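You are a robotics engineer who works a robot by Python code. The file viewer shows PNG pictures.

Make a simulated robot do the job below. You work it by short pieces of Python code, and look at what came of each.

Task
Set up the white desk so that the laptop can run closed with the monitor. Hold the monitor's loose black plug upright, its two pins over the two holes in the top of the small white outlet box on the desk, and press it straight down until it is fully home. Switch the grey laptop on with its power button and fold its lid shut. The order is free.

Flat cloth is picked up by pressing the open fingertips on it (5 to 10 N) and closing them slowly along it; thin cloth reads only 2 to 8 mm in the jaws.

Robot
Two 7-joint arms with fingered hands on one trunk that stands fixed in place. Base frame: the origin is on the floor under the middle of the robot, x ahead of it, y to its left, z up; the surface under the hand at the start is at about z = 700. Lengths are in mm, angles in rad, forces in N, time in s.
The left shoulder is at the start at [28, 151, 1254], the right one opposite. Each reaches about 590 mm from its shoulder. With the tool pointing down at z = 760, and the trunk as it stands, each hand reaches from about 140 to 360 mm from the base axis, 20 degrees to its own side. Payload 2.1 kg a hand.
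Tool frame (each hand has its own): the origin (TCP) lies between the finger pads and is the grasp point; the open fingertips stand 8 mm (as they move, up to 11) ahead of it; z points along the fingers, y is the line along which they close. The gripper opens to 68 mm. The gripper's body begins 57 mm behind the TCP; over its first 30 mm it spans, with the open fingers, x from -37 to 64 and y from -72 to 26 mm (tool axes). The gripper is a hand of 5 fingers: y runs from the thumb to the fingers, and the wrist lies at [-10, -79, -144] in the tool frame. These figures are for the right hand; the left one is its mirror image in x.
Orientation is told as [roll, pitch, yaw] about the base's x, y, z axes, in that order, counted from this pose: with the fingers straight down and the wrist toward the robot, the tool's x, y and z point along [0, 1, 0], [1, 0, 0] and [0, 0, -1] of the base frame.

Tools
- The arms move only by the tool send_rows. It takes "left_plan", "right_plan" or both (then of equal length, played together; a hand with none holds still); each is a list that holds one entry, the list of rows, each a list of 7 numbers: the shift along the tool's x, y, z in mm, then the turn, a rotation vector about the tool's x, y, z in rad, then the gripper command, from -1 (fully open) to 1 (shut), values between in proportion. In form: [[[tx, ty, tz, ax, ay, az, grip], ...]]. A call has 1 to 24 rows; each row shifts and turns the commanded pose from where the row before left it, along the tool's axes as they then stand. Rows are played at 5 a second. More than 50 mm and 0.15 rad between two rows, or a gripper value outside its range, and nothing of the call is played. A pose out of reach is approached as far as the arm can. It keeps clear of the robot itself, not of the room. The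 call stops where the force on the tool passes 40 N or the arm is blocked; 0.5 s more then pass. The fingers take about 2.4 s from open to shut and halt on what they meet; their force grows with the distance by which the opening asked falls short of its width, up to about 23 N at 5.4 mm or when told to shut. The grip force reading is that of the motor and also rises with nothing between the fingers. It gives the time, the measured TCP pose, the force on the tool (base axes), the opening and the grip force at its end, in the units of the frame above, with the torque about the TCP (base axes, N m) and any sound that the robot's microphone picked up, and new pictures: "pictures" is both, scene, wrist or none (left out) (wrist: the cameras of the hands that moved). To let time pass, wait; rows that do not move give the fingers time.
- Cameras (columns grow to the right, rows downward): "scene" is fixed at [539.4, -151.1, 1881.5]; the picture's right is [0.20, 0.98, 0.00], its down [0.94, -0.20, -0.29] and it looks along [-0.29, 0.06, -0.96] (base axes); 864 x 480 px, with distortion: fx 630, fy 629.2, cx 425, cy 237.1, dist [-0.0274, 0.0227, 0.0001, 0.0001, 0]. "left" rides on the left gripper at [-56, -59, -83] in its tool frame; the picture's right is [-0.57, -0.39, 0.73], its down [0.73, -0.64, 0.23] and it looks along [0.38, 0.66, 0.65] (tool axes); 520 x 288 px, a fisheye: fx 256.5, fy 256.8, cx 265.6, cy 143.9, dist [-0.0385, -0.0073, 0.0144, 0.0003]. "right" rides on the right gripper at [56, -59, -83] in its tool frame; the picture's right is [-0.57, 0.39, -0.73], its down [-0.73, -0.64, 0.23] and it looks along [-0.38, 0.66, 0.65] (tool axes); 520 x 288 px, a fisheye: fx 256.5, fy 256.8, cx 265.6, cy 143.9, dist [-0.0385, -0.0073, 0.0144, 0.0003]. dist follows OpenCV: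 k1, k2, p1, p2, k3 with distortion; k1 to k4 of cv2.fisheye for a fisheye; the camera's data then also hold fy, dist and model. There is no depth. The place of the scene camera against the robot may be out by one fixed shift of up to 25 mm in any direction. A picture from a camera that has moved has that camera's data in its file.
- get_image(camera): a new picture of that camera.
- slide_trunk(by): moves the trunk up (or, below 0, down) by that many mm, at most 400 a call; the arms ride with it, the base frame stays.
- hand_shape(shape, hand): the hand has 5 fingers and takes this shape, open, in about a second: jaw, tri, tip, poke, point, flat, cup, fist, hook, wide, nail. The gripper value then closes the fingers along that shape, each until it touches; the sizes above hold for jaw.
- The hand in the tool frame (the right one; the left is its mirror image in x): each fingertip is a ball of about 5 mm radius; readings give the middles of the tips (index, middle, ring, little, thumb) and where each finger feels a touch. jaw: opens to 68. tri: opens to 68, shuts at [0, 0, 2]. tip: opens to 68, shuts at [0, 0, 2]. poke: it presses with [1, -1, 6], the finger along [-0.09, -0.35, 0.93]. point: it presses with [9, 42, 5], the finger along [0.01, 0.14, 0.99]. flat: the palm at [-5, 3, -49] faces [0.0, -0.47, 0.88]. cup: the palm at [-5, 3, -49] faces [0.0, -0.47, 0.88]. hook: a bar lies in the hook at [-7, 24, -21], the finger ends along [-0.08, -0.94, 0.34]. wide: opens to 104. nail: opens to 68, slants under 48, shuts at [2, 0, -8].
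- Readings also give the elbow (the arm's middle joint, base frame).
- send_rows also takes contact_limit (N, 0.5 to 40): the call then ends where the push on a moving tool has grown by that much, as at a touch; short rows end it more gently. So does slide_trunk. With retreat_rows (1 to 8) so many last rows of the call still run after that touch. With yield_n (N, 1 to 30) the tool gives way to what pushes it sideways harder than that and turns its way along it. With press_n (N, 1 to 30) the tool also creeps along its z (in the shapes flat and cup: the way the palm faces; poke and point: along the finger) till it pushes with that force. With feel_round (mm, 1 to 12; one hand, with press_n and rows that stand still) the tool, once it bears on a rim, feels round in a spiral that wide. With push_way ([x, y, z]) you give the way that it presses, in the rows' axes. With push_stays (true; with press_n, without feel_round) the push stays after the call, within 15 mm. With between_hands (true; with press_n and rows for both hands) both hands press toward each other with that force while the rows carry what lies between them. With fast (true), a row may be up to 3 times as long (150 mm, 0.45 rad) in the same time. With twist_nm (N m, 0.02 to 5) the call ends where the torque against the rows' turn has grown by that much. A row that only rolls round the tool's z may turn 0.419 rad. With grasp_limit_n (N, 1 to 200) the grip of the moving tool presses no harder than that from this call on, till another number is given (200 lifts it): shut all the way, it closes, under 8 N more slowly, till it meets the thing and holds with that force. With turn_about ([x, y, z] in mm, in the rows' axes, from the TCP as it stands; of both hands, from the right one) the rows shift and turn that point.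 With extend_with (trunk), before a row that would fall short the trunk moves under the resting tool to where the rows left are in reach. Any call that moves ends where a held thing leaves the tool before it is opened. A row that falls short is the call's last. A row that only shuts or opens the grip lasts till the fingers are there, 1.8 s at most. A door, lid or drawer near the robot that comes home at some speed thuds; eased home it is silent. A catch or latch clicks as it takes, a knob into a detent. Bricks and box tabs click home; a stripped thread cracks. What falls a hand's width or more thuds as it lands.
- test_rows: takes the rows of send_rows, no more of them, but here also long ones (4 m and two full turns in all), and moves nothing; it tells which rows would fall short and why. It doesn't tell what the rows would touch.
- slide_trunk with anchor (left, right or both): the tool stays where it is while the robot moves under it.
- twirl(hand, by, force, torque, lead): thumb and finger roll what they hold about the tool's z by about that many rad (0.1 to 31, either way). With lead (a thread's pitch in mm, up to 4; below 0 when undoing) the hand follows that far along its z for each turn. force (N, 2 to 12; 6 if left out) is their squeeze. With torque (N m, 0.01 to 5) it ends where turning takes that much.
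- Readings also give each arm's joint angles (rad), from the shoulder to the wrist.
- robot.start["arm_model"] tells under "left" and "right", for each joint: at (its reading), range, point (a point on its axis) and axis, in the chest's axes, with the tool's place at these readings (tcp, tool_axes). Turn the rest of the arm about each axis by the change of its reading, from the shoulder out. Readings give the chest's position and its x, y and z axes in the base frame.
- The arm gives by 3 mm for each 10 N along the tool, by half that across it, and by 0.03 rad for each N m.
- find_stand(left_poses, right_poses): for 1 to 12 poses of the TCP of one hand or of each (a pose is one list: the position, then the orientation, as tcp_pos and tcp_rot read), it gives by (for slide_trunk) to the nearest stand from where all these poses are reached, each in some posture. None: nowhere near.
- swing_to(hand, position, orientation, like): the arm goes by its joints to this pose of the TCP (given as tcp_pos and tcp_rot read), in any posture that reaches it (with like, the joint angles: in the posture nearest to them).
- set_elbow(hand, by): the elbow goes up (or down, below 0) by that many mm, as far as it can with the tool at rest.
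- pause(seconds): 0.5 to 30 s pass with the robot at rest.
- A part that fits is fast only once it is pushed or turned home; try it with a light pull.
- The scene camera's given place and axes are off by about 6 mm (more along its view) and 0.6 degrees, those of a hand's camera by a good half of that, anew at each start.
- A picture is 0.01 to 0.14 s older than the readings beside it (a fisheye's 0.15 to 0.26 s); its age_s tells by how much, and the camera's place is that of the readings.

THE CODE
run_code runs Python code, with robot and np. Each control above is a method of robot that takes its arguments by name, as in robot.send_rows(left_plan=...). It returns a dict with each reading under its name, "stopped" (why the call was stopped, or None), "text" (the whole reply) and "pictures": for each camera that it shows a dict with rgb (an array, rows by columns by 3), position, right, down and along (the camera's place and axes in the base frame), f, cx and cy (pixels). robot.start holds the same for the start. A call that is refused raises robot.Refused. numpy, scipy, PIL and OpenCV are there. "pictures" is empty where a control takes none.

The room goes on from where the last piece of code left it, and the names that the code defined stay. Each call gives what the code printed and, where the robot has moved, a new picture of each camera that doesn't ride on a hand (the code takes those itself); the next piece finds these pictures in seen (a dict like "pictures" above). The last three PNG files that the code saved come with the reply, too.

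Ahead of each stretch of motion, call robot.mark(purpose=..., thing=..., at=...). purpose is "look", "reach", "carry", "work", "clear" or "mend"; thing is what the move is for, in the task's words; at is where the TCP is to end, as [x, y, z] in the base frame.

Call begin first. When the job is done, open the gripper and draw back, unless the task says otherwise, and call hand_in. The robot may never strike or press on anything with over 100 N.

Request:
begin()

```text
The code runs in /workdir/runs/start0.
time_s: 0.0
left_tcp_pos: [414.0, 48.7, 1375.6]
left_tcp_rot: [0.001, 0.001, 0.001]
left_force: [0.1, -0.4, 0.9]
left_ft_torque: [-0.02, 0.01, -0.01]
left_finger_gap: 67.7
left_gripper_force: 0.1
left_shape: jaw
left_fingertips: [[-4.3, 38.4, 2.1], [7.3, 38.7, 3.1], [18.6, 38.7, 0.2], [27.8, 37.0, -13.2], [-0.1, -39.5, 1.0]]
left_joint angles: [2.044, -0.042, -0.571, 0.696, 0.595, -1.951, 0.419]
left_elbow: [215.9, 128.2, 1369.3]
right_tcp_pos: [287.9, -310.9, 1249.2]
right_tcp_rot: [0.0, 0.002, 0.004]
right_force: [-0.1, -0.2, 0.6]
right_ft_torque: [-0.03, 0.01, -0.02]
right_finger_gap: 67.9
right_gripper_force: 0.1
right_shape: jaw
right_fingertips: [[5.2, 38.2, 1.7], [-6.4, 38.8, 3.4], [-17.9, 39.1, -0.3], [-28.2, 36.9, -12.3], [0.2, -39.3, 1.3]]
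right_joint angles: [0.08, 1.595, 0.613, 1.934, 1.593, -1.574, 0.374]
right_elbow: [46.0, -369.5, 1276.2]
trunk travel left (down, up): [-494.0, 410.0]
chest position: [11.9, -2.2, 1254.7]
chest axes: [[0.9993, 0.0001, -0.0377], [0.0, 1.0, 0.002], [0.0377, -0.002, 0.9993]]
at 0 s; pictures: scene
```

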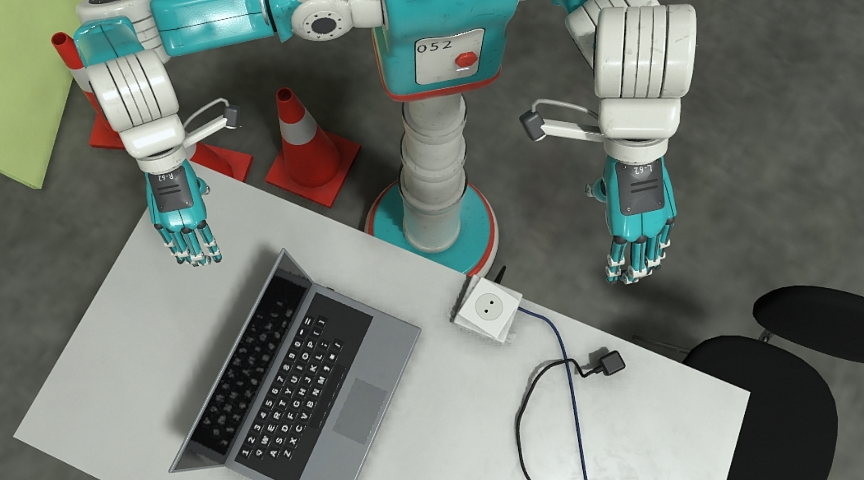

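```python
import cv2, pprint
from PIL import Image
print({k:(v if k not in('pictures','text') else '...') for k,v in robot.start.items()})
P={}
for c in ['scene','left','right']:
    r=robot.get_image(camera=c)
    P[c]=r['pictures'][c]
    print(c,{k:v for k,v in P[c].items() if k!='rgb'})
def save(rgb,name,s=1,box=None):
    im=Image.fromarray(np.asarray(rgb).astype(np.uint8))
    if box: im=im.crop(box)
    im=im.resize((int(im.width*s),int(im.height*s)),Image.BICUBIC)
    im.save(name)
save(P['scene']['rgb'],'s.png',2)
save(P['left']['rgb'],'l.png',2)
save(P['right']['rgb'],'r.png',2)
```

```text
{'stopped': None, 'text': '...', 'time_s': 0.0, 'left_tcp_pos': [414.0, 48.7, 1375.6], 'left_tcp_rot': [0.001, 0.001, 0.001], 'left_force': [0.1, -0.4, 0.9], 'left_ft_torque': [-0.02, 0.01, -0.01], 'left_finger_gap': 67.7, 'left_gripper_force': 0.1, 'left_shape': 'jaw', 'left_fingertips': [[-4.3, 38.4, 2.1], [7.3, 38.7, 3.1], [18.6, 38.7, 0.2], [27.8, 37.0, -13.2], [-0.1, -39.5, 1.0]], 'left_joint angles': [2.044, -0.042, -0.571, 0.696, 0.595, -1.951, 0.419], 'left_elbow': [215.9, 128.2, 1369.3], 'right_tcp_pos': [287.9, -310.9, 1249.2], 'right_tcp_rot': [0.0, 0.002, 0.004], 'right_force': [-0.1, -0.2, 0.6], 'right_ft_torque': [-0.03, 0.01, -0.02], 'right_finger_gap': 67.9, 'right_gripper_force': 0.1, 'right_shape': 'jaw', 'right_fingertips': [[5.2, 38.2, 1.7], [-6.4, 38.8, 3.4], [-17.9, 39.1, -0.3], [-28.2, 36.9, -12.3], [0.2, -39.3, 1.3]], 'right_joint angles': [0.08, 1.595, 0.613, 1.934, 1.593, -1.574, 0.374], 'right_elbow': [46.0, -369.5, 1276.2], 'trunk travel left (down, up)': [-494.0, 410.0], 'chest position': [11.9, -2.2, 1254.7], 'chest axes': [[0.9993, 0.0001, -0.0377], [0.0, 1.0, 0.002], [0.0377, -0.002, 0.9993]], 'pictures': '...', 'arm_model': {'left': {'at': [2.04291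, -0.04154, -0.57055, 0.69586, 0.59586, -1.95058, 0.41958], 'range': [[-1.15192, 2.96706], [-0.40143, 2.56563], [-2.56563, 2.56563], [0.03491, 2.51327], [-2.86234, 2.86234], [-2.00713, 2.00713], [-3.00197, 3.00197]], 'point': [[15.6, 94.1, 0.0], [15.6, 153.3, -0.2], [73.8, 150.7, 29.8], [199.3, 130.8, 118.5], [248.8, 116.3, 164.8], [306.6, 64.8, 277.9], [341.5, 64.7, 235.3]], 'axis': [[-0.0001, -1.0, 0.002], [-0.458, 0.0018, 0.889], [-0.8882, 0.0406, -0.4576], [0.2163, -0.8419, -0.4945], [-0.4218, 0.3762, -0.825], [-0.3151, -0.914, -0.2557], [-0.6332, 0.0018, 0.774]], 'slides': [False, False, False, False, False, False, False], 'tcp': [391.5, 54.5, 137.4], 'tool_axes': [[-0.0002, 1.0, -0.0025], [0.9992, 0.0003, 0.0399], [0.0399, -0.0025, -0.9992]]}, 'right': {'at': [0.08081, 1.59575, 0.61244, 1.93348, 1.59296, -1.57411, 0.37437], 'range': [[-1.15192, 2.96706], [-0.40143, 2.56563], [-2.56563, 2.56563], [0.03491, 2.51327], [-2.86234, 2.86234], [-2.00713, 2.00713], [-3.00197, 3.00197]], 'point': [[15.5, -89.2, 0.3], [15.5, -148.4, 0.4], [15.4, -213.9, 2.2], [34.5, -366.3, 22.6], [87.7, -366.1, 67.1], [186.1, -315.4, 148.0], [220.9, -315.6, 105.4]], 'axis': [[-0.0001, -1.0, 0.002], [-0.9964, -0.0001, -0.0843], [-0.0022, -0.9996, 0.0268], [-0.6418, 0.022, 0.7665], [0.7177, 0.3692, 0.5904], [0.2842, -0.9293, 0.2357], [0.6333, -0.0026, -0.7739]], 'slides': [False, False, False, False, False, False, False], 'tcp': [271.0, -306.0, 7.4], 'tool_axes': [[-0.0013, 1.0, -0.0044], [0.9992, 0.0015, 0.04], [0.04, -0.0044, -0.9992]]}}}
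scene {'position': array([ 539.4, -151.1, 1881.5]), 'right': array([0.2041, 0.979 , 0.    ]), 'down': array([ 0.9355, -0.195 , -0.2947]), 'along': array([-0.2885,  0.0601, -0.9556]), 'f': 630.0, 'cx': 425.0, 'cy': 237.1, 'fy': 629.2, 'dist': array([-0.0274,  0.0227,  0.0001,  0.0001,  0.    ]), 'model': 'radial', 'age_s': 0.111}
left {'position': array([ 356. ,   -6.6, 1458.2]), 'right': array([-0.3883, -0.5644, -0.7285]), 'down': array([-0.6407,  0.7336, -0.2267]), 'along': array([ 0.6624,  0.3787, -0.6465]), 'f': 256.5, 'cx': 265.6, 'cy': 143.9, 'fy': 256.8, 'dist': array([-0.0385, -0.0073,  0.0144,  0.0003]), 'model': 'fisheye', 'age_s': 0.216}
right {'position': array([ 228. , -255. , 1332.5]), 'right': array([ 0.3883, -0.5655,  0.7276]), 'down': array([-0.6395, -0.7338, -0.2291]), 'along': array([ 0.6635, -0.3763, -0.6466]), 'f': 256.5, 'cx': 265.6, 'cy': 143.9, 'fy': 256.8, 'dist': array([-0.0385, -0.0073,  0.0144,  0.0003]), 'model': 'fisheye', 'age_s': 0.174}
at 0 s; pictures: s.png, l.png, r.png
```

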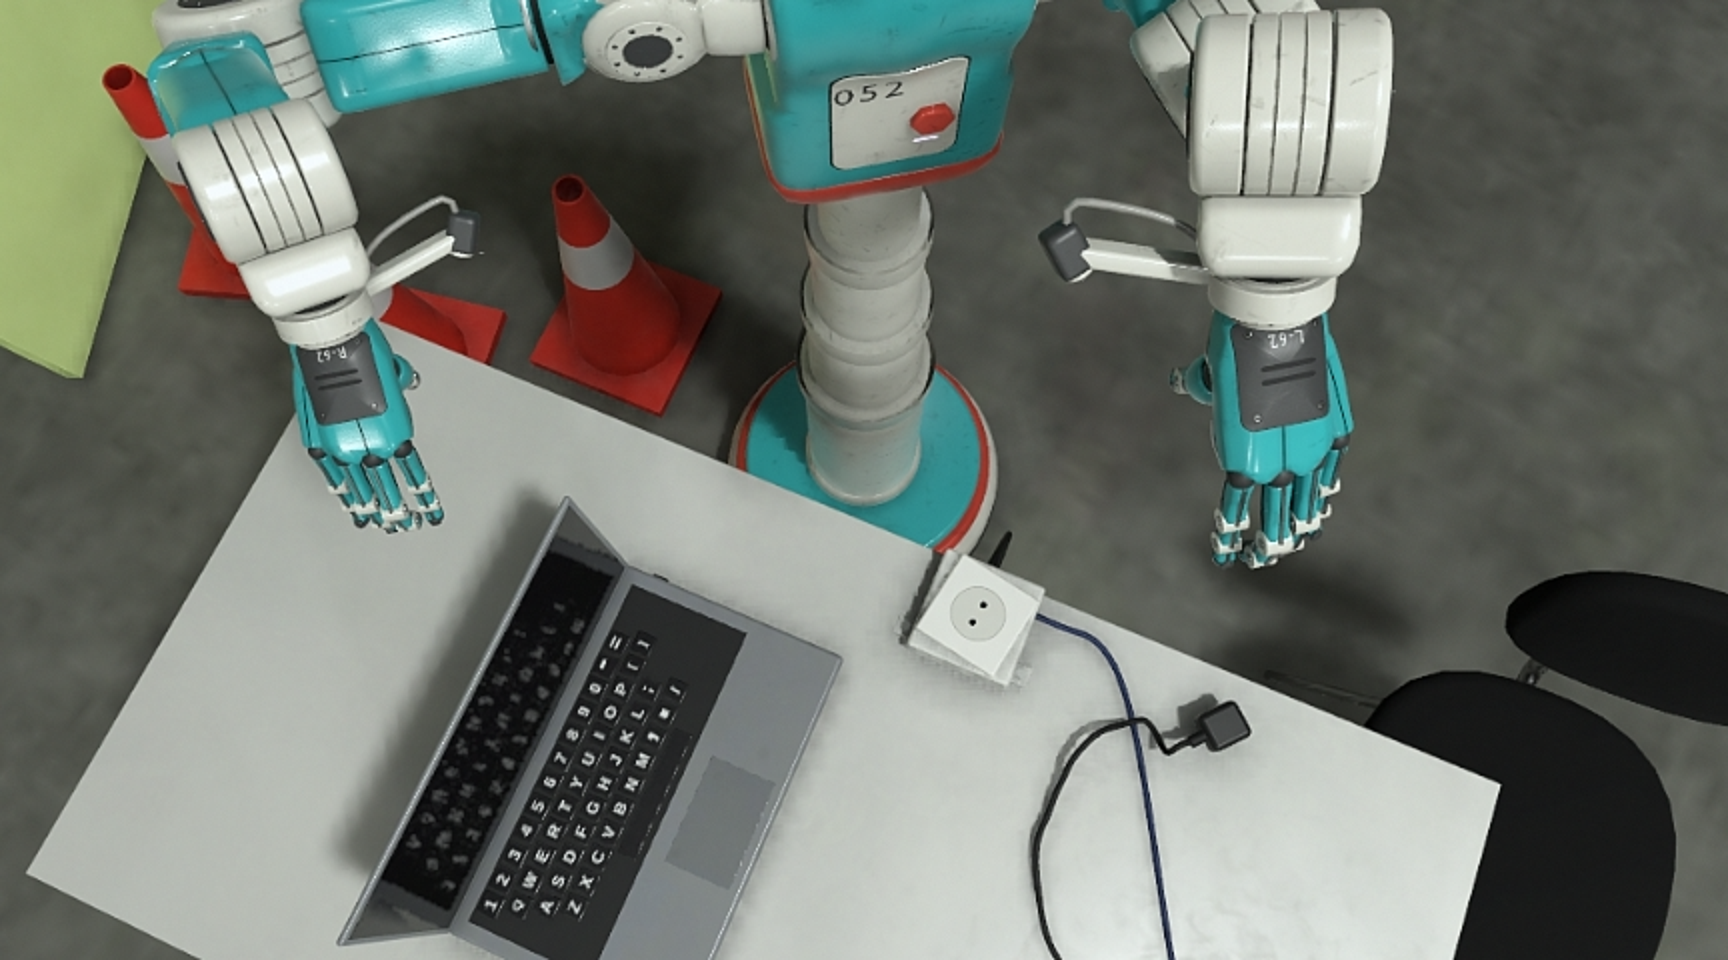

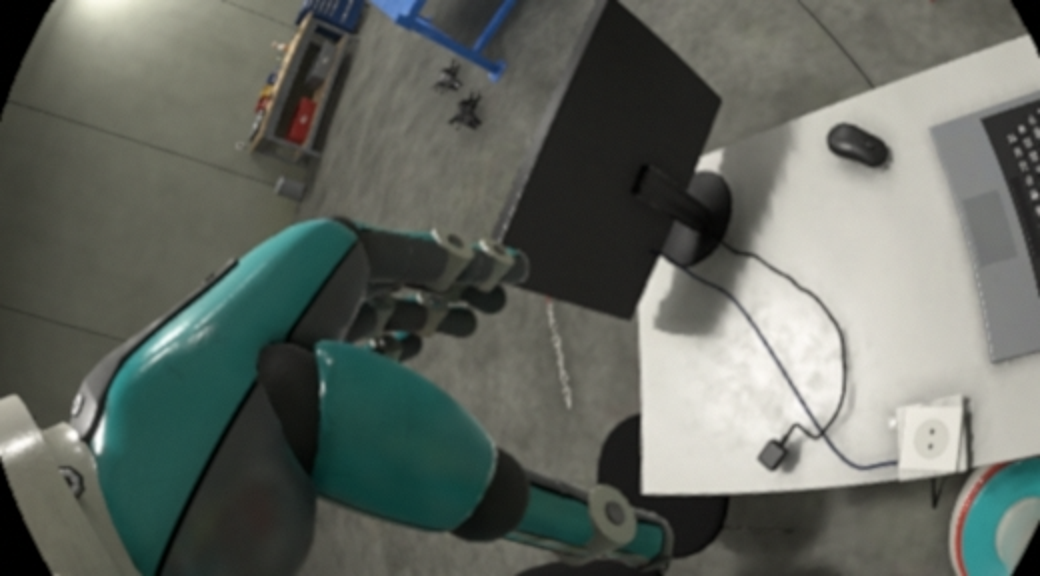

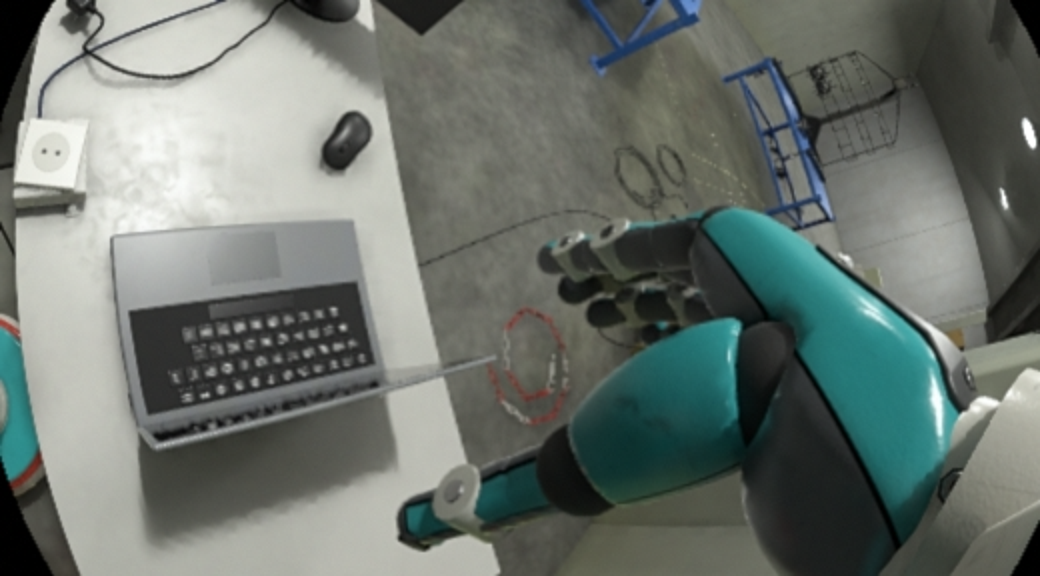

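```python
def avg(c,n=6):
    ims=[robot.get_image(camera=c)['pictures'][c] for _ in range(n)]
    p=dict(ims[-1]); p['rgb']=np.mean([i['rgb'].astype(float) for i in ims],0)
    return p
S0=avg('scene',8); L0=avg('left',6); R0=avg('right',6)
save(S0['rgb'],'a.png',7,(260,235,440,365))
save(S0['rgb'],'b.png',9,(435,255,545,355))
save(S0['rgb'],'c.png',12,(560,330,645,395))
```

```text
at 0 s; pictures: a.png, b.png, c.png
```

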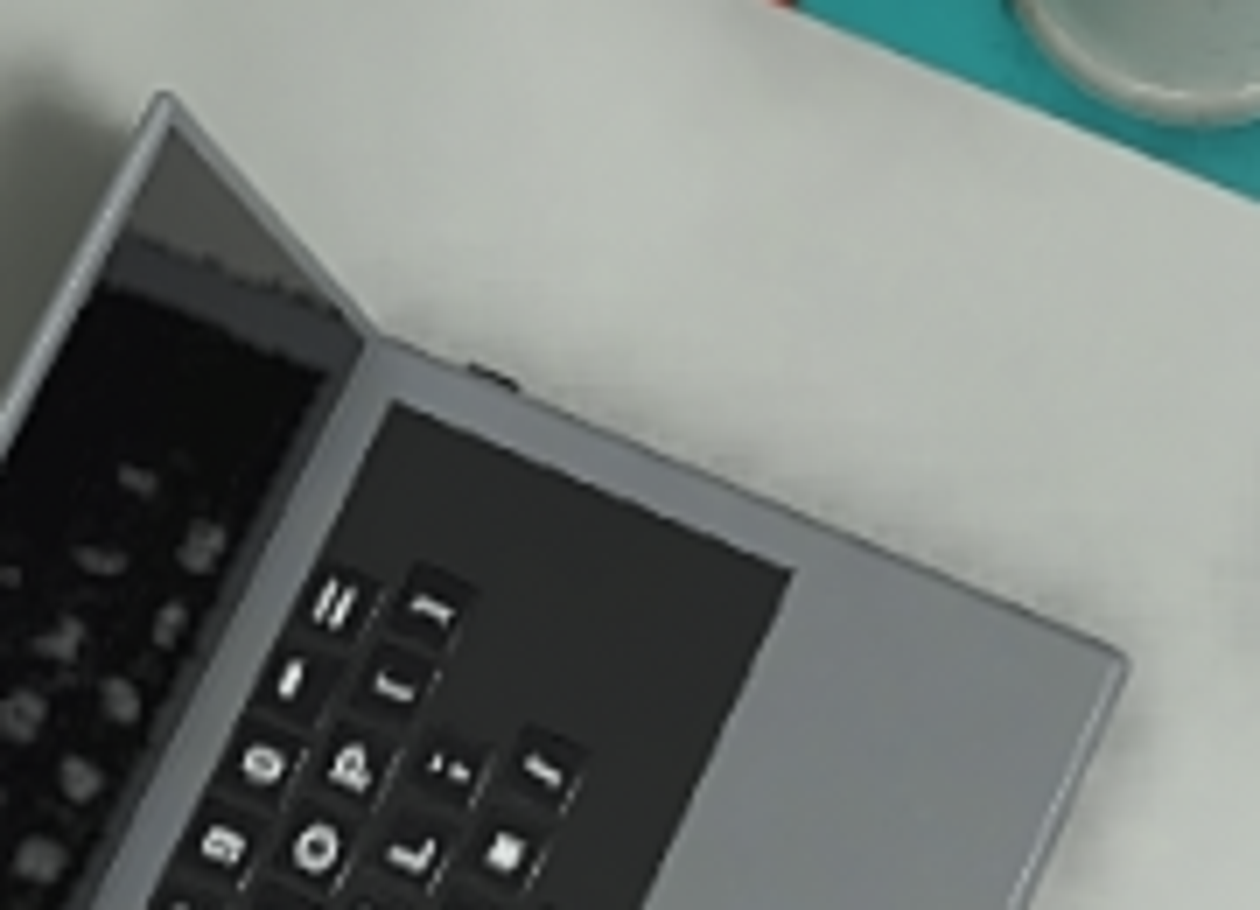

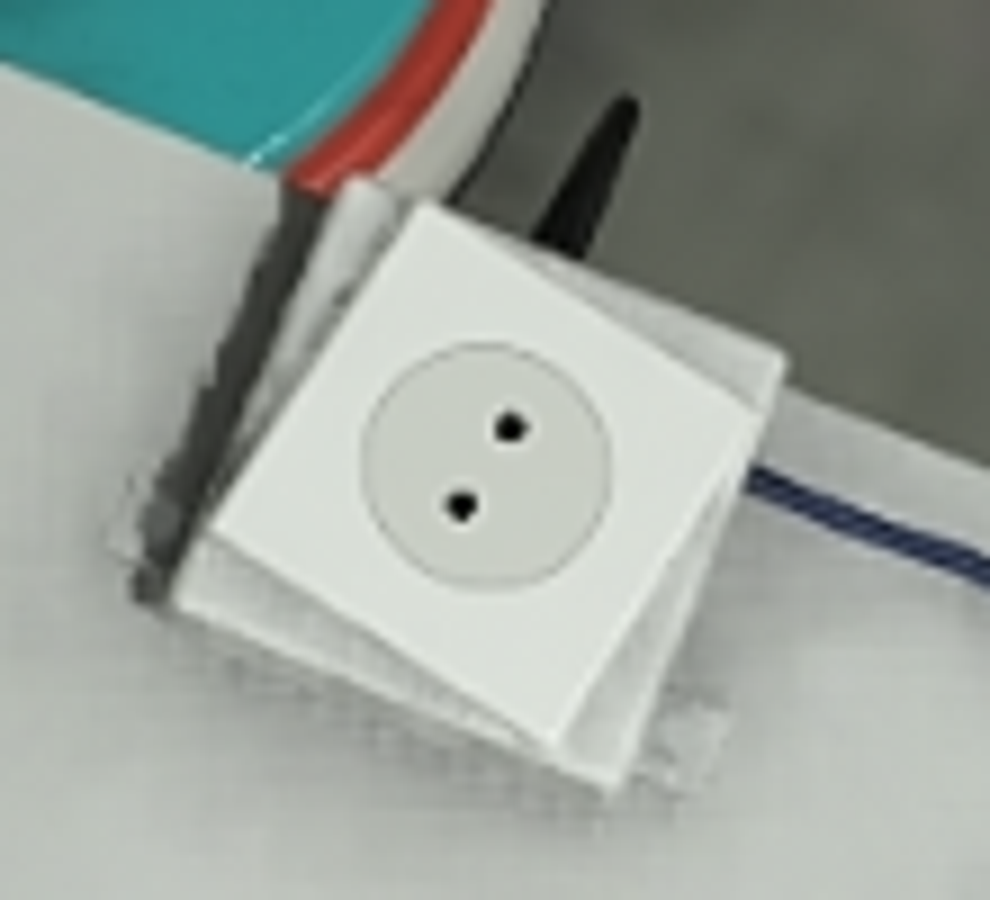

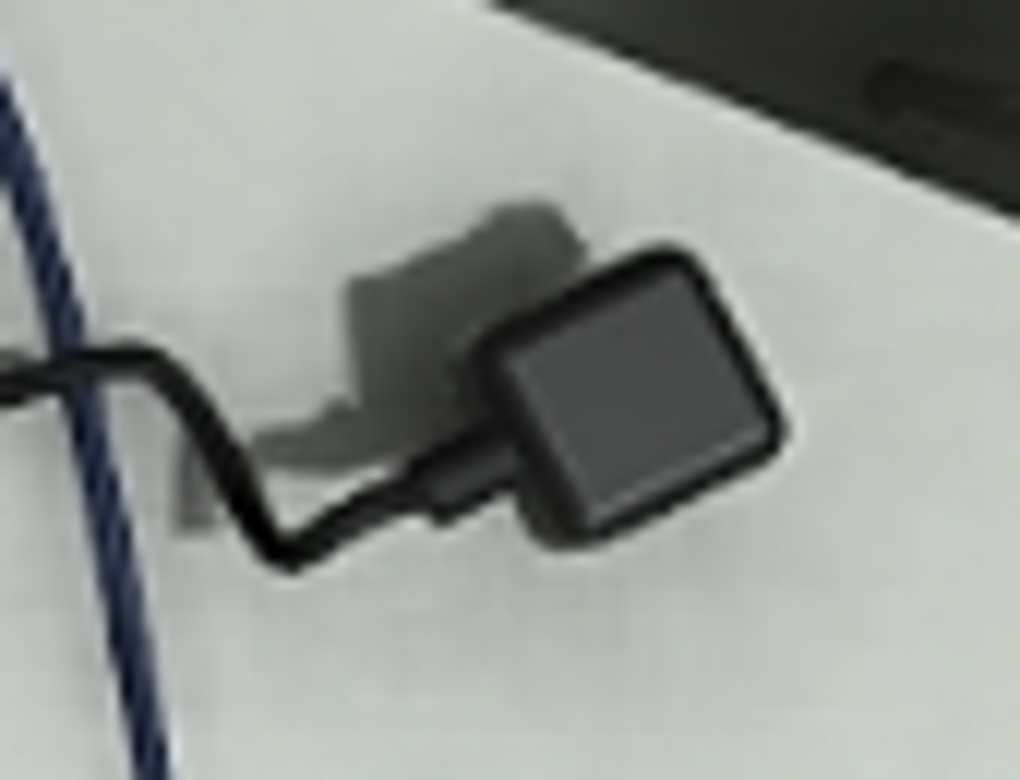

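```python
save(L0['rgb'],'a.png',8,(360,170,520,270))
save(R0['rgb'],'b.png',6,(0,0,260,160))
save(R0['rgb'],'c.png',6,(30,100,270,240))
```

```text
at 0 s; pictures: a.png, b.png, c.png
```

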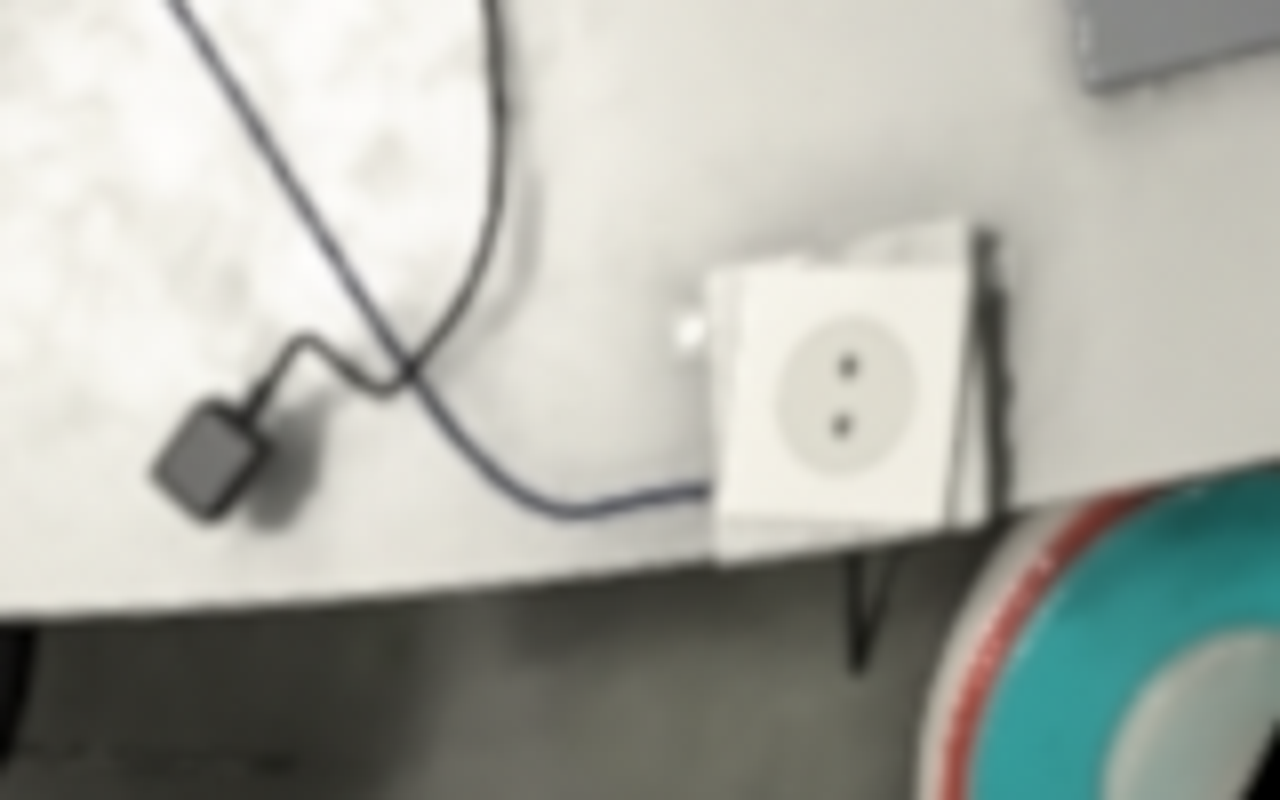

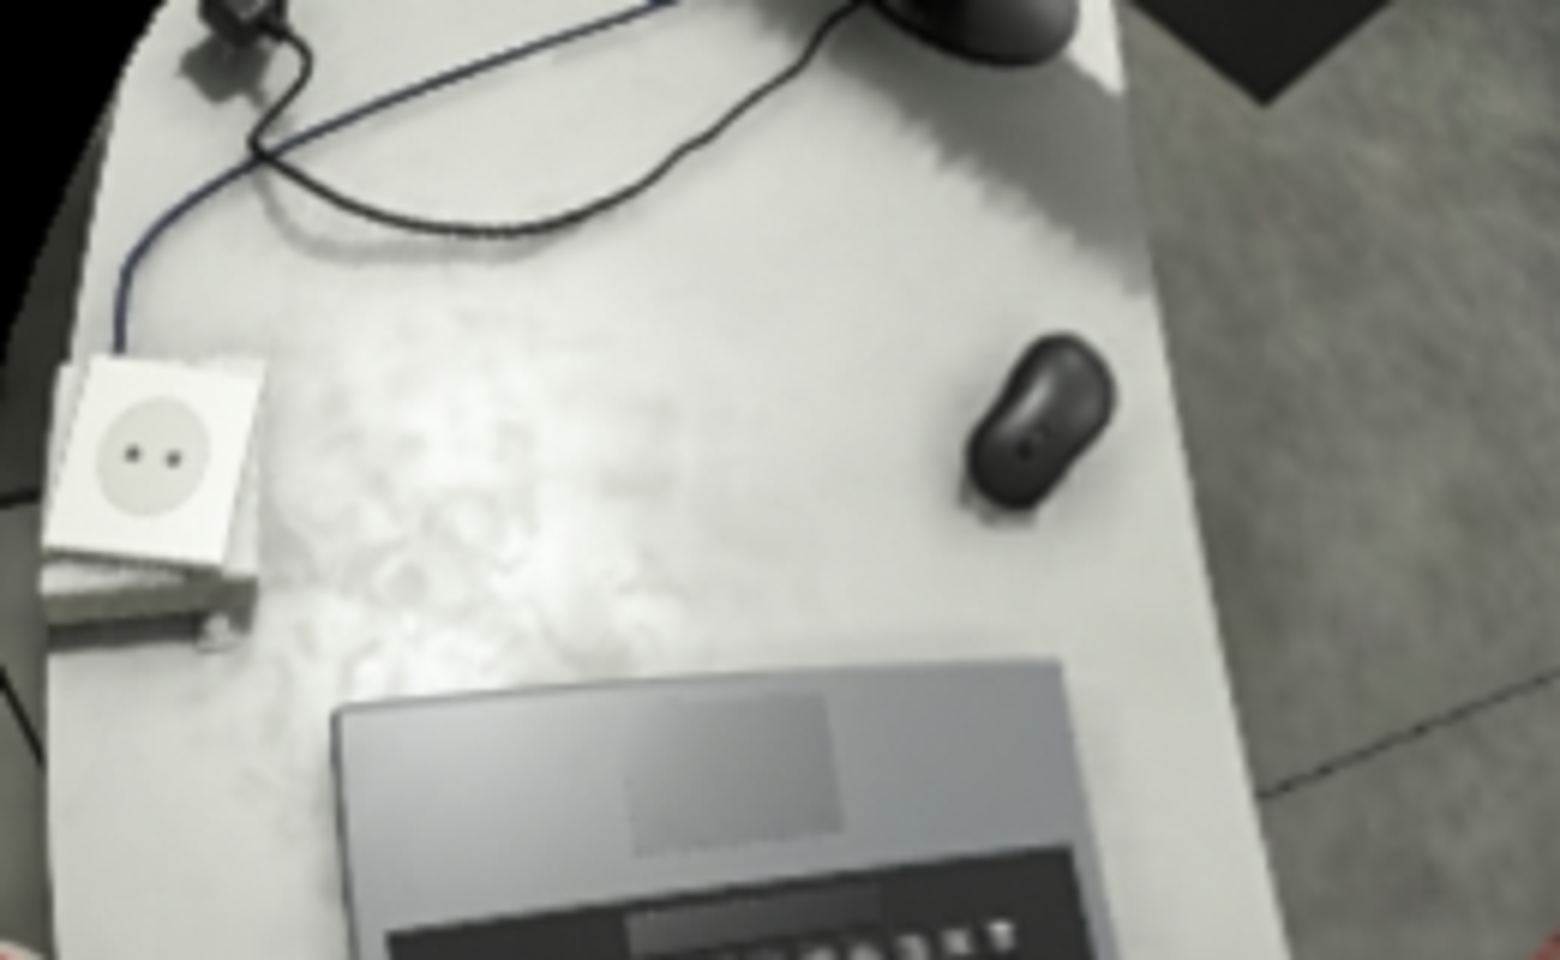

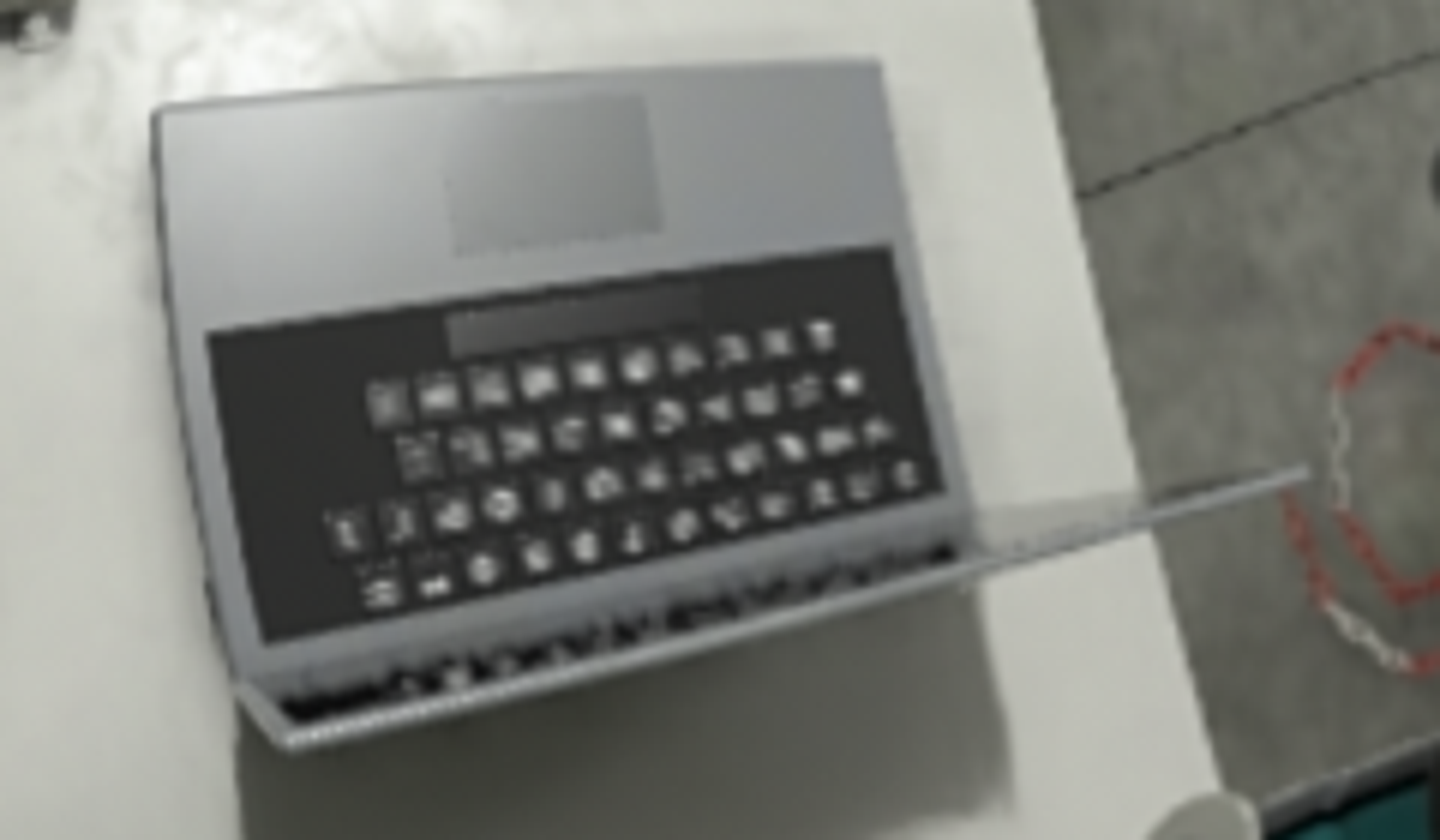

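```python
from scipy.spatial.transform import Rotation as Rot
from scipy.optimize import least_squares
np.set_printoptions(precision=3,suppress=True,linewidth=160)
def K(p): return np.array([[p['f'],0,p['cx']],[0,p['fy'],p['cy']],[0,0,1.]])
def CR(p): return np.array([p['right'],p['down'],p['along']]).T
def ray(p,uv):
    a=np.array(uv,float).reshape(1,1,2)
    if p['model']=='fisheye': n=cv2.fisheye.undistortPoints(a,K(p),np.array(p['dist'],float))
    else: n=cv2.undistortPoints(a,K(p),np.array(p['dist'],float))
    d=CR(p)@np.array([n[0,0,0],n[0,0,1],1.]); return np.array(p['position'],float),d/np.linalg.norm(d)
def proj(p,X):
    X=np.atleast_2d(np.array(X,float)); c=(X-p['position'])@CR(p)
    if p['model']=='fisheye':
        r=np.hypot(c[:,0],c[:,1]); th=np.arctan2(r,c[:,2]); k=p['dist']
        td=th*(1+k[0]*th**2+k[1]*th**4+k[2]*th**6+k[3]*th**8)
        s=td/np.maximum(r,1e-9)
        return np.stack([p['f']*c[:,0]*s+p['cx'],p['fy']*c[:,1]*s+p['cy']],1)
    return cv2.projectPoints(c.reshape(-1,1,3),np.zeros(3),np.zeros(3),K(p),np.array(p['dist'],float))[0].reshape(-1,2)
def onz(p,uv,z):
    o,d=ray(p,uv); return o+d*(z-o[2])/d[2]
def tri(obs):
    A=np.zeros((3,3));b=np.zeros(3)
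    for p,uv in obs:
        o,d=ray(p,uv);M=np.eye(3)-np.outer(d,d);A+=M;b+=M@o
    X=np.linalg.solve(A,b)
    return X,[np.round(proj(p,X)[0]-uv,1) for p,uv in obs]
def cp(u,v,s,x0,y0): return np.array([x0+u/s-.5,y0+v/s-.5])
pts={
'hole1':[(S0,cp(510,428,9,435,255)),(L0,cp(840,427,8,360,170)),(R0,cp(132,454,6,0,0))],
'hole2':[(S0,cp(461,505,9,435,255)),(L0,cp(849,366,8,360,170)),(R0,cp(173,459,6,0,0))],
'lapFR':[(S0,cp(1130,657,7,260,235)),(L0,cp(1088,92,8,360,170)),(R0,cp(337,708,6,0,0))],
'kbFR':[(S0,cp(796,571,7,260,235)),(R0,cp(206,334,6,30,100))],
'kbBR':[(S0,cp(393,399,7,260,235)),(R0,cp(264,644,6,30,100))],
'kbBL':[(S0,cp(469,917,2,0,0)),(R0,cp(945,492,6,30,100))],
'kbFL':[(L0,cp(981,119,2,0,0)),(R0,cp(892,245,6,30,100))],
'lapFL':[(L0,cp(930,128,2,0,0)),(R0,cp(880,60,6,30,100))],
'lidR':[(S0,cp(163,92,7,260,235)),(R0,cp(287,748,6,30,100))],
'lidL':[(S0,cp(339,943,2,0,0)),(R0,cp(1308,470,6,30,100))],
'plugtop':[(S0,cp(632,397,12,560,330)),(L0,cp(204,461,8,360,170))],
'deskc':[(S0,cp(1501,786,2,0,0)),(L0,cp(643,494,2,0,0))],
'plateA':[(S0,cp(213,529,9,435,255)),(L0,cp(968,266,8,360,170)),(R0,cp(220,567,6,0,0))],
'plateB':[(S0,cp(424,198,9,435,255)),(L0,cp(943,525,8,360,170)),(R0,cp(45,547,6,0,0))],
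'mouse':[(L0,cp(857,145,2,0,0)),(R0,cp(1042,420,6,0,0))],
'moncorner':[(L0,cp(722,100,2,0,0)),(R0,cp(1264,107,6,0,0))],
}
for k,o in pts.items():
    print(k,*tri(o))
    if len(o)==3: print('    LR only',*tri(o[1:]))
```

```text
hole1 [343.584  24.036 759.374] [array([ 6.5, -2.4]), array([ 2.4, -2.4]), array([1.3, 1.1])]
    LR only [343.741  32.897 750.991] [array([-0. , -0.1]), array([-0.1,  0. ])]
hole2 [356.626  10.391 760.011] [array([ 6.3, -2.5]), array([ 2.1, -2.2]), array([1.4, 1.3])]
    LR only [356.582  18.381 753.772] [array([-0., -0.]), array([-0.,  0.])]
lapFR [ 360.266 -109.024  732.14 ] [array([ 6.6, -2.4]), array([ 1.2, -2.8]), array([1. , 2.2])]
    LR only [ 359.496 -102.469  732.929] [array([-0.2, -0.7]), array([-0.7,  0.2])]
kbFR [ 322.067 -193.757  754.415] [array([ 4.1, -3.1]), array([3.5, 1.7])]
kbBR [ 258.815 -286.008  760.746] [array([ 5.2, -2.7]), array([4.1, 2.3])]
kbBL [ 518.213 -470.55   732.051] [array([ 7.8, -0.9]), array([3.5, 3.3])]
kbFL [ 574.033 -361.298  748.274] [array([0., 0.]), array([ 0.1, -0. ])]
lapFL [ 635.18  -298.323  745.901] [array([0.1, 0.3]), array([ 0.3, -0. ])]
lidR [ 234.172 -297.117  968.788] [array([ 6.5, -2.7]), array([6.5, 3.9])]
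lidL [ 523.208 -501.759  942.189] [array([9.7, 0.3]), array([4.1, 4.5])]
plugtop [493.997 205.823 752.315] [array([ 4.7, -1.2]), array([ 2.3, -1.9])]
deskc [593.895 441.945 720.203] [array([ 2.9, -1.8]), array([ 1.1, -1.3])]
plateA [350.379 -38.877 755.823] [array([ 6.3, -2.6]), array([ 1.7, -2.1]), array([1.7, 1.6])]
    LR only [349.814 -31.997 752.986] [array([0., 0.]), array([ 0.1, -0. ])]
plateB [294.053  16.879 758.266] [array([ 5.8, -1.9]), array([ 2.2, -2.5]), array([0.7, 1.1])]
    LR only [293.724  24.938 749.948] [array([-0.1, -0.5]), array([-0.5,  0.1])]
mouse [ 720.208 -203.189  741.604] [array([0.2, 0.7]), array([ 0.7, -0.1])]
moncorner [ 949.036 -125.785  792.029] [array([0.3, 0.9]), array([ 0.9, -0. ])]
at 0 s; pictures: none, as the robot has not moved
```

```python
R00=np.array([[0,1,0],[1,0,0],[0,0,-1.]]).T
def rpy2R(r): return Rot.from_euler('xyz',r).as_matrix()@R00
def R2rpy(R): return Rot.from_matrix(R@R00.T).as_euler('xyz')
def fs(**k):
    try:
        r=robot.find_stand(**k); print(r['text'])
    except robot.Refused as e: print('refused',e)
fs(left_poses=[[494,213,745,0,0,0.29]])
fs(left_poses=[[494,213,745,0,0,0.29],[494,213,850,0,0,0.29],[350,26,770,0,0,-0.83],[350,26,850,0,0,-0.83]])
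fs(left_poses=[[494,213,745,0,0,0.29],[494,213,850,0,0,0.29],[350,26,770,0,0,0.74],[350,26,850,0,0,0.74]])
fs(right_poses=[[250,-268,730,0,-0.6,-0.6]])
fs(right_poses=[[250,-268,730,0,-1.0,-0.6]])
st=robot.start
im=cv2.resize(S0['rgb'].astype(np.uint8),None,fx=2,fy=2,interpolation=cv2.INTER_CUBIC)
for h in ['left','right']:
    R=rpy2R(st[h+'_tcp_rot']);p=np.array(st[h+'_tcp_pos'])
    X=[p+R@np.array(t) for t in st[h+'_fingertips']]+[P[h]['position']]
    for uv in proj(S0,X): cv2.circle(im,(int((uv[0]+.5)*2),int((uv[1]+.5)*2)),3,(255,0,0),-1)
save(im,'a.png')
```

```text
by: -400.0
by: -400.0
by: -400.0
by: -200.0
by: -200.0
at 0 s; pictures: scene, a.png
```

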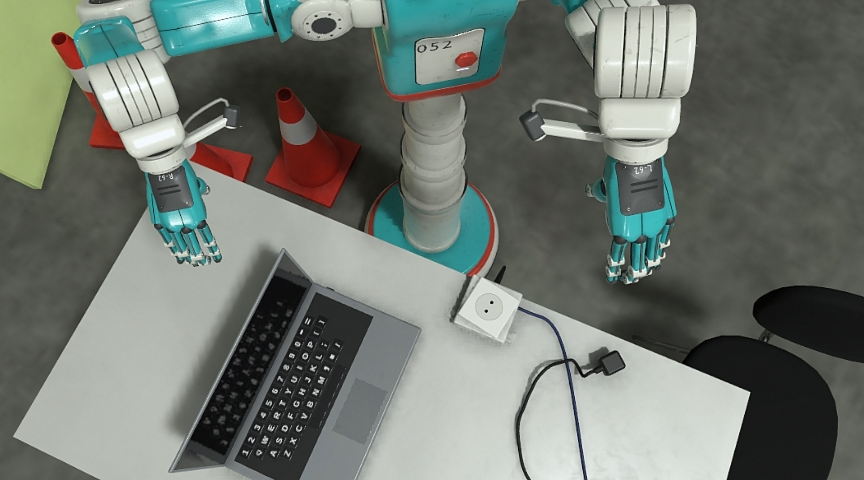

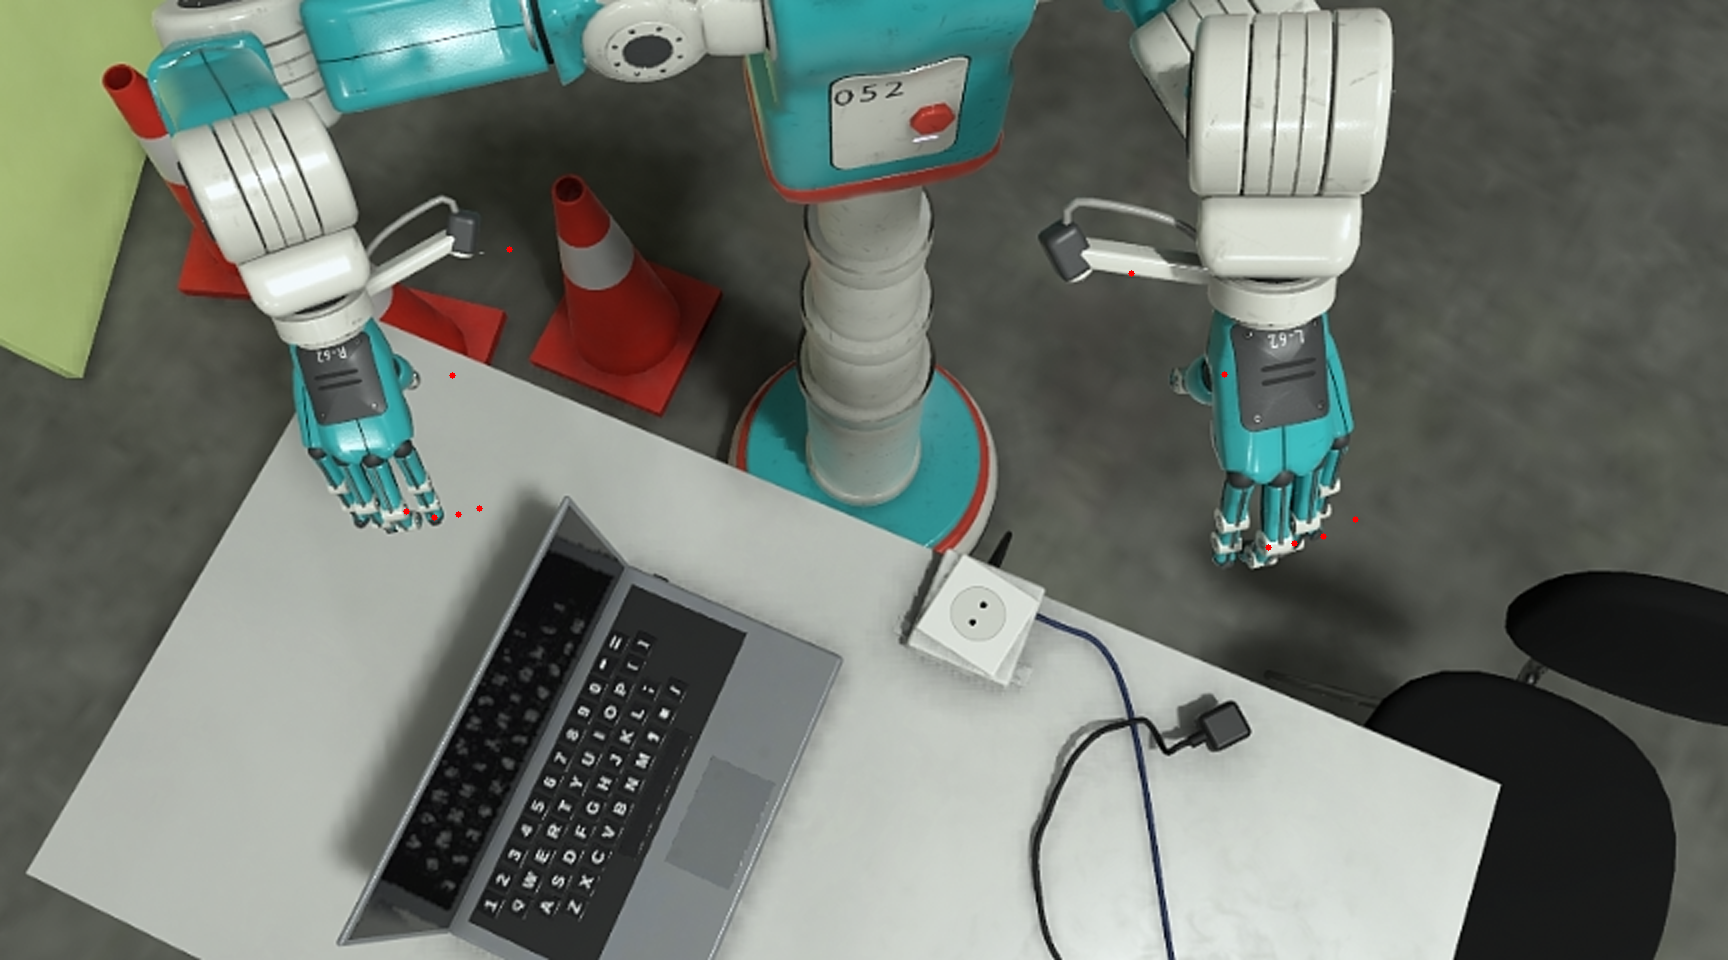

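```python
AM=st['arm_model']
def fk(h,q,chest=None):
    m=AM[h];R=np.eye(3);t=np.zeros(3);J=[]
    for i in range(7):
        a=np.array(m['axis'][i]);a=a/np.linalg.norm(a);p=np.array(m['point'][i])
        J.append(R@p+t)
        Ri=Rot.from_rotvec(a*(q[i]-m['at'][i])).as_matrix()
        t=R@(p-Ri@p)+t;R=R@Ri
    p=R@np.array(m['tcp'])+t;Rt=R@np.array(m['tool_axes']).T;J=np.array(J)
    if chest is not None:
        cpos,C=chest
        return C@p+cpos,C@Rt,J@C.T+cpos
    return p,Rt,J
def chest_of(r,dz=0): return np.array(r['chest position'])+[0,0,dz],np.array(r['chest axes']).T
for h in ['left','right']:
    p,R,J=fk(h,st[h+'_joint angles'],chest_of(st));print(p,R2rpy(R));print(J)
def ik(h,p,R,q0,chest,w=0.5):
    lo,hi=np.array(AM[h]['range']).T
    q0=np.clip(q0,lo+1e-3,hi-1e-3)
    def f(q):
        a,b,_=fk(h,q,chest)
        return np.r_[a-p,200*Rot.from_matrix(b@R.T).as_rotvec(),w*(q-q0)]
    s=least_squares(f,q0,bounds=(lo,hi))
    return s.x,np.linalg.norm(s.fun[:6])
for dz in [-200,-250,-300]:
  for pos,r in [([215,-245,740],[0,-0.35,-0.61]),([215,-245,740],[0,-0.5,-0.61]),([260,-360,930],[0.5,0,-0.3]),([260,-360,930],[0,-0.5,0.96]),([400,-170,745],[0,0,0.5]),([400,-170,745],[0,0,0.])]:
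    q,e=ik('right',np.array(pos),rpy2R(r),np.array(st['right_joint angles']),chest_of(st,dz))
    print(dz,pos,r,q,round(e,1),fk('right',q,chest_of(st,dz))[2][3].round())
for dz in [-300,-330,-360,-400]:
  for pos,r in [([494,213,745],[0,0,.29]),([350,26,770],[0,0,-.83]),([350,26,770],[0,0,.74])]:
    q,e=ik('left',np.array(pos),rpy2R(r),np.array(st['left_joint angles']),chest_of(st,dz))
    print(dz,pos,r,q,round(e,1),fk('left',q,chest_of(st,dz))[2][3].round())
```

```text
[ 408.135   52.043 1377.723] [ 0.001 -0.003  0.   ]
[[  27.489   91.902 1254.3  ]
 [  27.482  151.102 1254.219]
 [  86.74   148.418 1282.062]
 [ 215.399  128.273 1366.06 ]
 [ 266.551  113.642 1410.486]
 [ 328.423   61.834 1521.268]
 [ 361.744   61.89  1477.421]]
[ 282.98  -308.08  1251.068] [-0.002 -0.002  0.002]
[[  27.4    -91.399 1254.237]
 [  27.404 -150.599 1254.219]
 [  27.376 -216.104 1255.841]
 [  47.244 -368.556 1275.083]
 [ 102.095 -368.433 1317.532]
 [ 203.473 -317.872 1394.763]
 [ 236.635 -317.945 1350.874]]
-200 [215, -245, 740] [0, -0.35, -0.61] [-0.665  0.515 -0.126  2.272 -0.664 -1.064  1.338] 0.0 [ -77. -255.  891.]
-200 [215, -245, 740] [0, -0.5, -0.61] [-0.566  0.782 -0.446  2.195 -0.904 -1.275  1.75 ] 0.0 [ -45. -297.  907.]
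-200 [260, -360, 930] [0.5, 0, -0.3] [-0.237  0.915  0.959  1.856  1.404 -1.54   0.278] 0.0 [  10. -336.  938.]
-200 [260, -360, 930] [0, -0.5, 0.96] [ 0.141  0.973  0.734  1.275  1.872 -1.856 -1.192] 0.0 [  58. -341.  948.]
-200 [400, -170, 745] [0, 0, 0.5] [ 0.499  0.529 -0.409  1.387  0.811 -1.035 -0.292] 0.0 [ 135. -252.  892.]
-200 [400, -170, 745] [0, 0, 0.0] [ 0.434  0.465 -0.426  1.533  0.334 -1.122  0.401] 0.0 [ 127. -239.  879.]
-250 [215, -245, 740] [0, -0.35, -0.61] [-0.693  0.597 -0.058  2.513 -0.526 -1.251  1.23 ] 0.3 [ -74. -272.  852.]
-250 [215, -245, 740] [0, -0.5, -0.61] [-0.687  0.764 -0.254  2.453 -0.805 -1.312  1.531] 0.0 [ -61. -297.  866.]
-250 [260, -360, 930] [0.5, 0, -0.3] [-0.11   1.04   0.983  1.831  1.454 -1.677  0.378] 0.0 [  28. -350.  911.]
-250 [260, -360, 930] [0, -0.5, 0.96] [ 0.254  1.071  0.712  1.29   1.929 -1.893 -1.042] 0.0 [  66. -350.  921.]
-250 [400, -170, 745] [0, 0, 0.5] [ 0.558  0.597 -0.399  1.554  0.839 -1.197 -0.178] 0.0 [ 141. -265.  855.]
-250 [400, -170, 745] [0, 0, 0.0] [ 0.513  0.539 -0.437  1.693  0.414 -1.309  0.453] 0.0 [ 137. -253.  844.]
-300 [215, -245, 740] [0, -0.35, -0.61] [ 1.387  1.27  -2.376  2.513 -0.199 -1.767  2.256] 40.9 [ 103. -354.  919.]
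-300 [215, -245, 740] [0, -0.5, -0.61] [ 1.206  1.184 -2.368  2.513 -0.441 -2.004  2.293] 30.7 [ 111. -346.  899.]
-300 [260, -360, 930] [0.5, 0, -0.3] [ 0.035  1.2    0.944  1.751  1.524 -1.764  0.459] 0.0 [  42. -362.  894.]
-300 [260, -360, 930] [0, -0.5, 0.96] [ 0.429  1.207  0.582  1.238  2.016 -1.901 -0.936] 0.0 [  72. -360.  903.]
-300 [400, -170, 745] [0, 0, 0.5] [ 0.659  0.642 -0.39   1.657  0.89  -1.352 -0.094] 0.0 [ 152. -274.  822.]
-300 [400, -170, 745] [0, 0, 0.0] [-1.152  2.374  0.723  1.795  0.941 -0.675  1.427] 0.0 [ 191. -290. 1000.]
-300 [494, 213, 745] [0, 0, 0.29] [ 1.063  0.407 -0.607  0.956  0.424 -1.209  0.52 ] 0.0 [215. 224. 866.]
-300 [350, 26, 770] [0, 0, -0.83] [ 0.825  0.447 -0.74   1.9    0.866 -1.464  0.13 ] 0.0 [186. 230. 824.]
-300 [350, 26, 770] [0, 0, 0.74] [ 1.355  0.236 -1.464  1.727  0.775 -2.007  2.057] 0.0 [240. 178. 903.]
-330 [494, 213, 745] [0, 0, 0.29] [ 1.115  0.42  -0.593  1.006  0.44  -1.306  0.509] 0.0 [218. 227. 846.]
-330 [350, 26, 770] [0, 0, -0.83] [ 0.884  0.405 -0.675  1.918  0.898 -1.583  0.143] 0.0 [196. 223. 803.]
-330 [350, 26, 770] [0, 0, 0.74] [ 1.499  0.242 -1.497  1.744  0.928 -2.007  2.093] 0.0 [245. 179. 903.]
-360 [494, 213, 745] [0, 0, 0.29] [ 1.182  0.423 -0.583  1.026  0.455 -1.389  0.492] 0.0 [223. 228. 830.]
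-360 [350, 26, 770] [0, 0, -0.83] [ 0.955  0.356 -0.613  1.915  0.929 -1.696  0.155] 0.0 [207. 214. 784.]
-360 [350, 26, 770] [0, 0, 0.74] [ 1.626  0.242 -1.509  1.741  1.055 -2.007  2.1  ] 0.0 [245. 179. 900.]
-400 [494, 213, 745] [0, 0, 0.29] [ 1.291  0.414 -0.577  1.007  0.472 -1.481  0.463] 0.0 [229. 226. 811.]
-400 [350, 26, 770] [0, 0, -0.83] [ 1.066  0.287 -0.542  1.879  0.966 -1.831  0.17 ] 0.0 [222. 200. 764.]
-400 [350, 26, 770] [0, 0, 0.74] [ 1.783  0.236 -1.513  1.705  1.199 -2.007  2.075] 0.0 [242. 178. 894.]
at 0 s; pictures: none, as the robot has not moved
```

```python
def show(r,h=None):
    keys=['stopped','time_s']
    for hh in ([h] if h else ['left','right']):
        keys+=[k for k in r if k.startswith(hh+'_')]
    keys+=[k for k in r if not k.startswith(('left_','right_')) and k not in('stopped','time_s','text','pictures','arm_model')]
    for k in keys: print(k,':',r.get(k))
robot.mark(purpose='reach',thing='power button of the grey laptop',at=[288,-311,1049])
r=robot.slide_trunk(by=-200); cur=r
show(r)
S1=avg('scene',4); L1=avg('left',6); R1=avg('right',6); st1=r
save(L1['rgb'],'l.png',3);save(R1['rgb'],'r.png',3)
```

```text
stopped : None
time_s : 2.9
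left_tcp_pos : [411.2, 49.3, 1176.5]
left_tcp_rot : [0.001, 0.001, 0.001]
left_force : [-0.3, 0.1, 0.3]
left_ft_torque : [0.01, 0.03, 0.0]
left_finger_gap : 67.7
left_gripper_force : 0.2
left_shape : jaw
left_fingertips : [[-4.3, 38.4, 2.1], [7.3, 38.7, 3.1], [18.6, 38.7, 0.2], [27.8, 37.0, -13.2], [-0.1, -39.5, 1.0]]
left_joint angles : [2.115, 0.049, -0.705, 0.887, 0.792, -2.023, 0.55]
left_elbow : [234.9, 147.0, 1164.2]
right_tcp_pos : [286.8, -310.4, 1051.8]
right_tcp_rot : [0.0, 0.002, 0.002]
right_force : [-0.1, 0.8, -0.5]
right_ft_torque : [0.01, 0.04, -0.02]
right_finger_gap : 67.9
right_gripper_force : 0.0
right_shape : jaw
right_fingertips : [[5.2, 38.2, 1.7], [-6.4, 38.8, 3.4], [-17.9, 39.1, -0.3], [-28.2, 36.9, -12.3], [0.2, -39.3, 1.3]]
right_joint angles : [0.513, 1.473, 0.403, 1.99, 1.546, -1.752, 0.384]
right_elbow : [70.7, -369.9, 1047.9]
trunk travel left (down, up) : [-294.0, 610.0]
chest position : [28.9, -2.3, 1055.4]
chest axes : [[0.9934, 0.0002, -0.1149], [0.0, 1.0, 0.0018], [0.1149, -0.0018, 0.9934]]
at 3 s; pictures: scene, l.png, r.png
```

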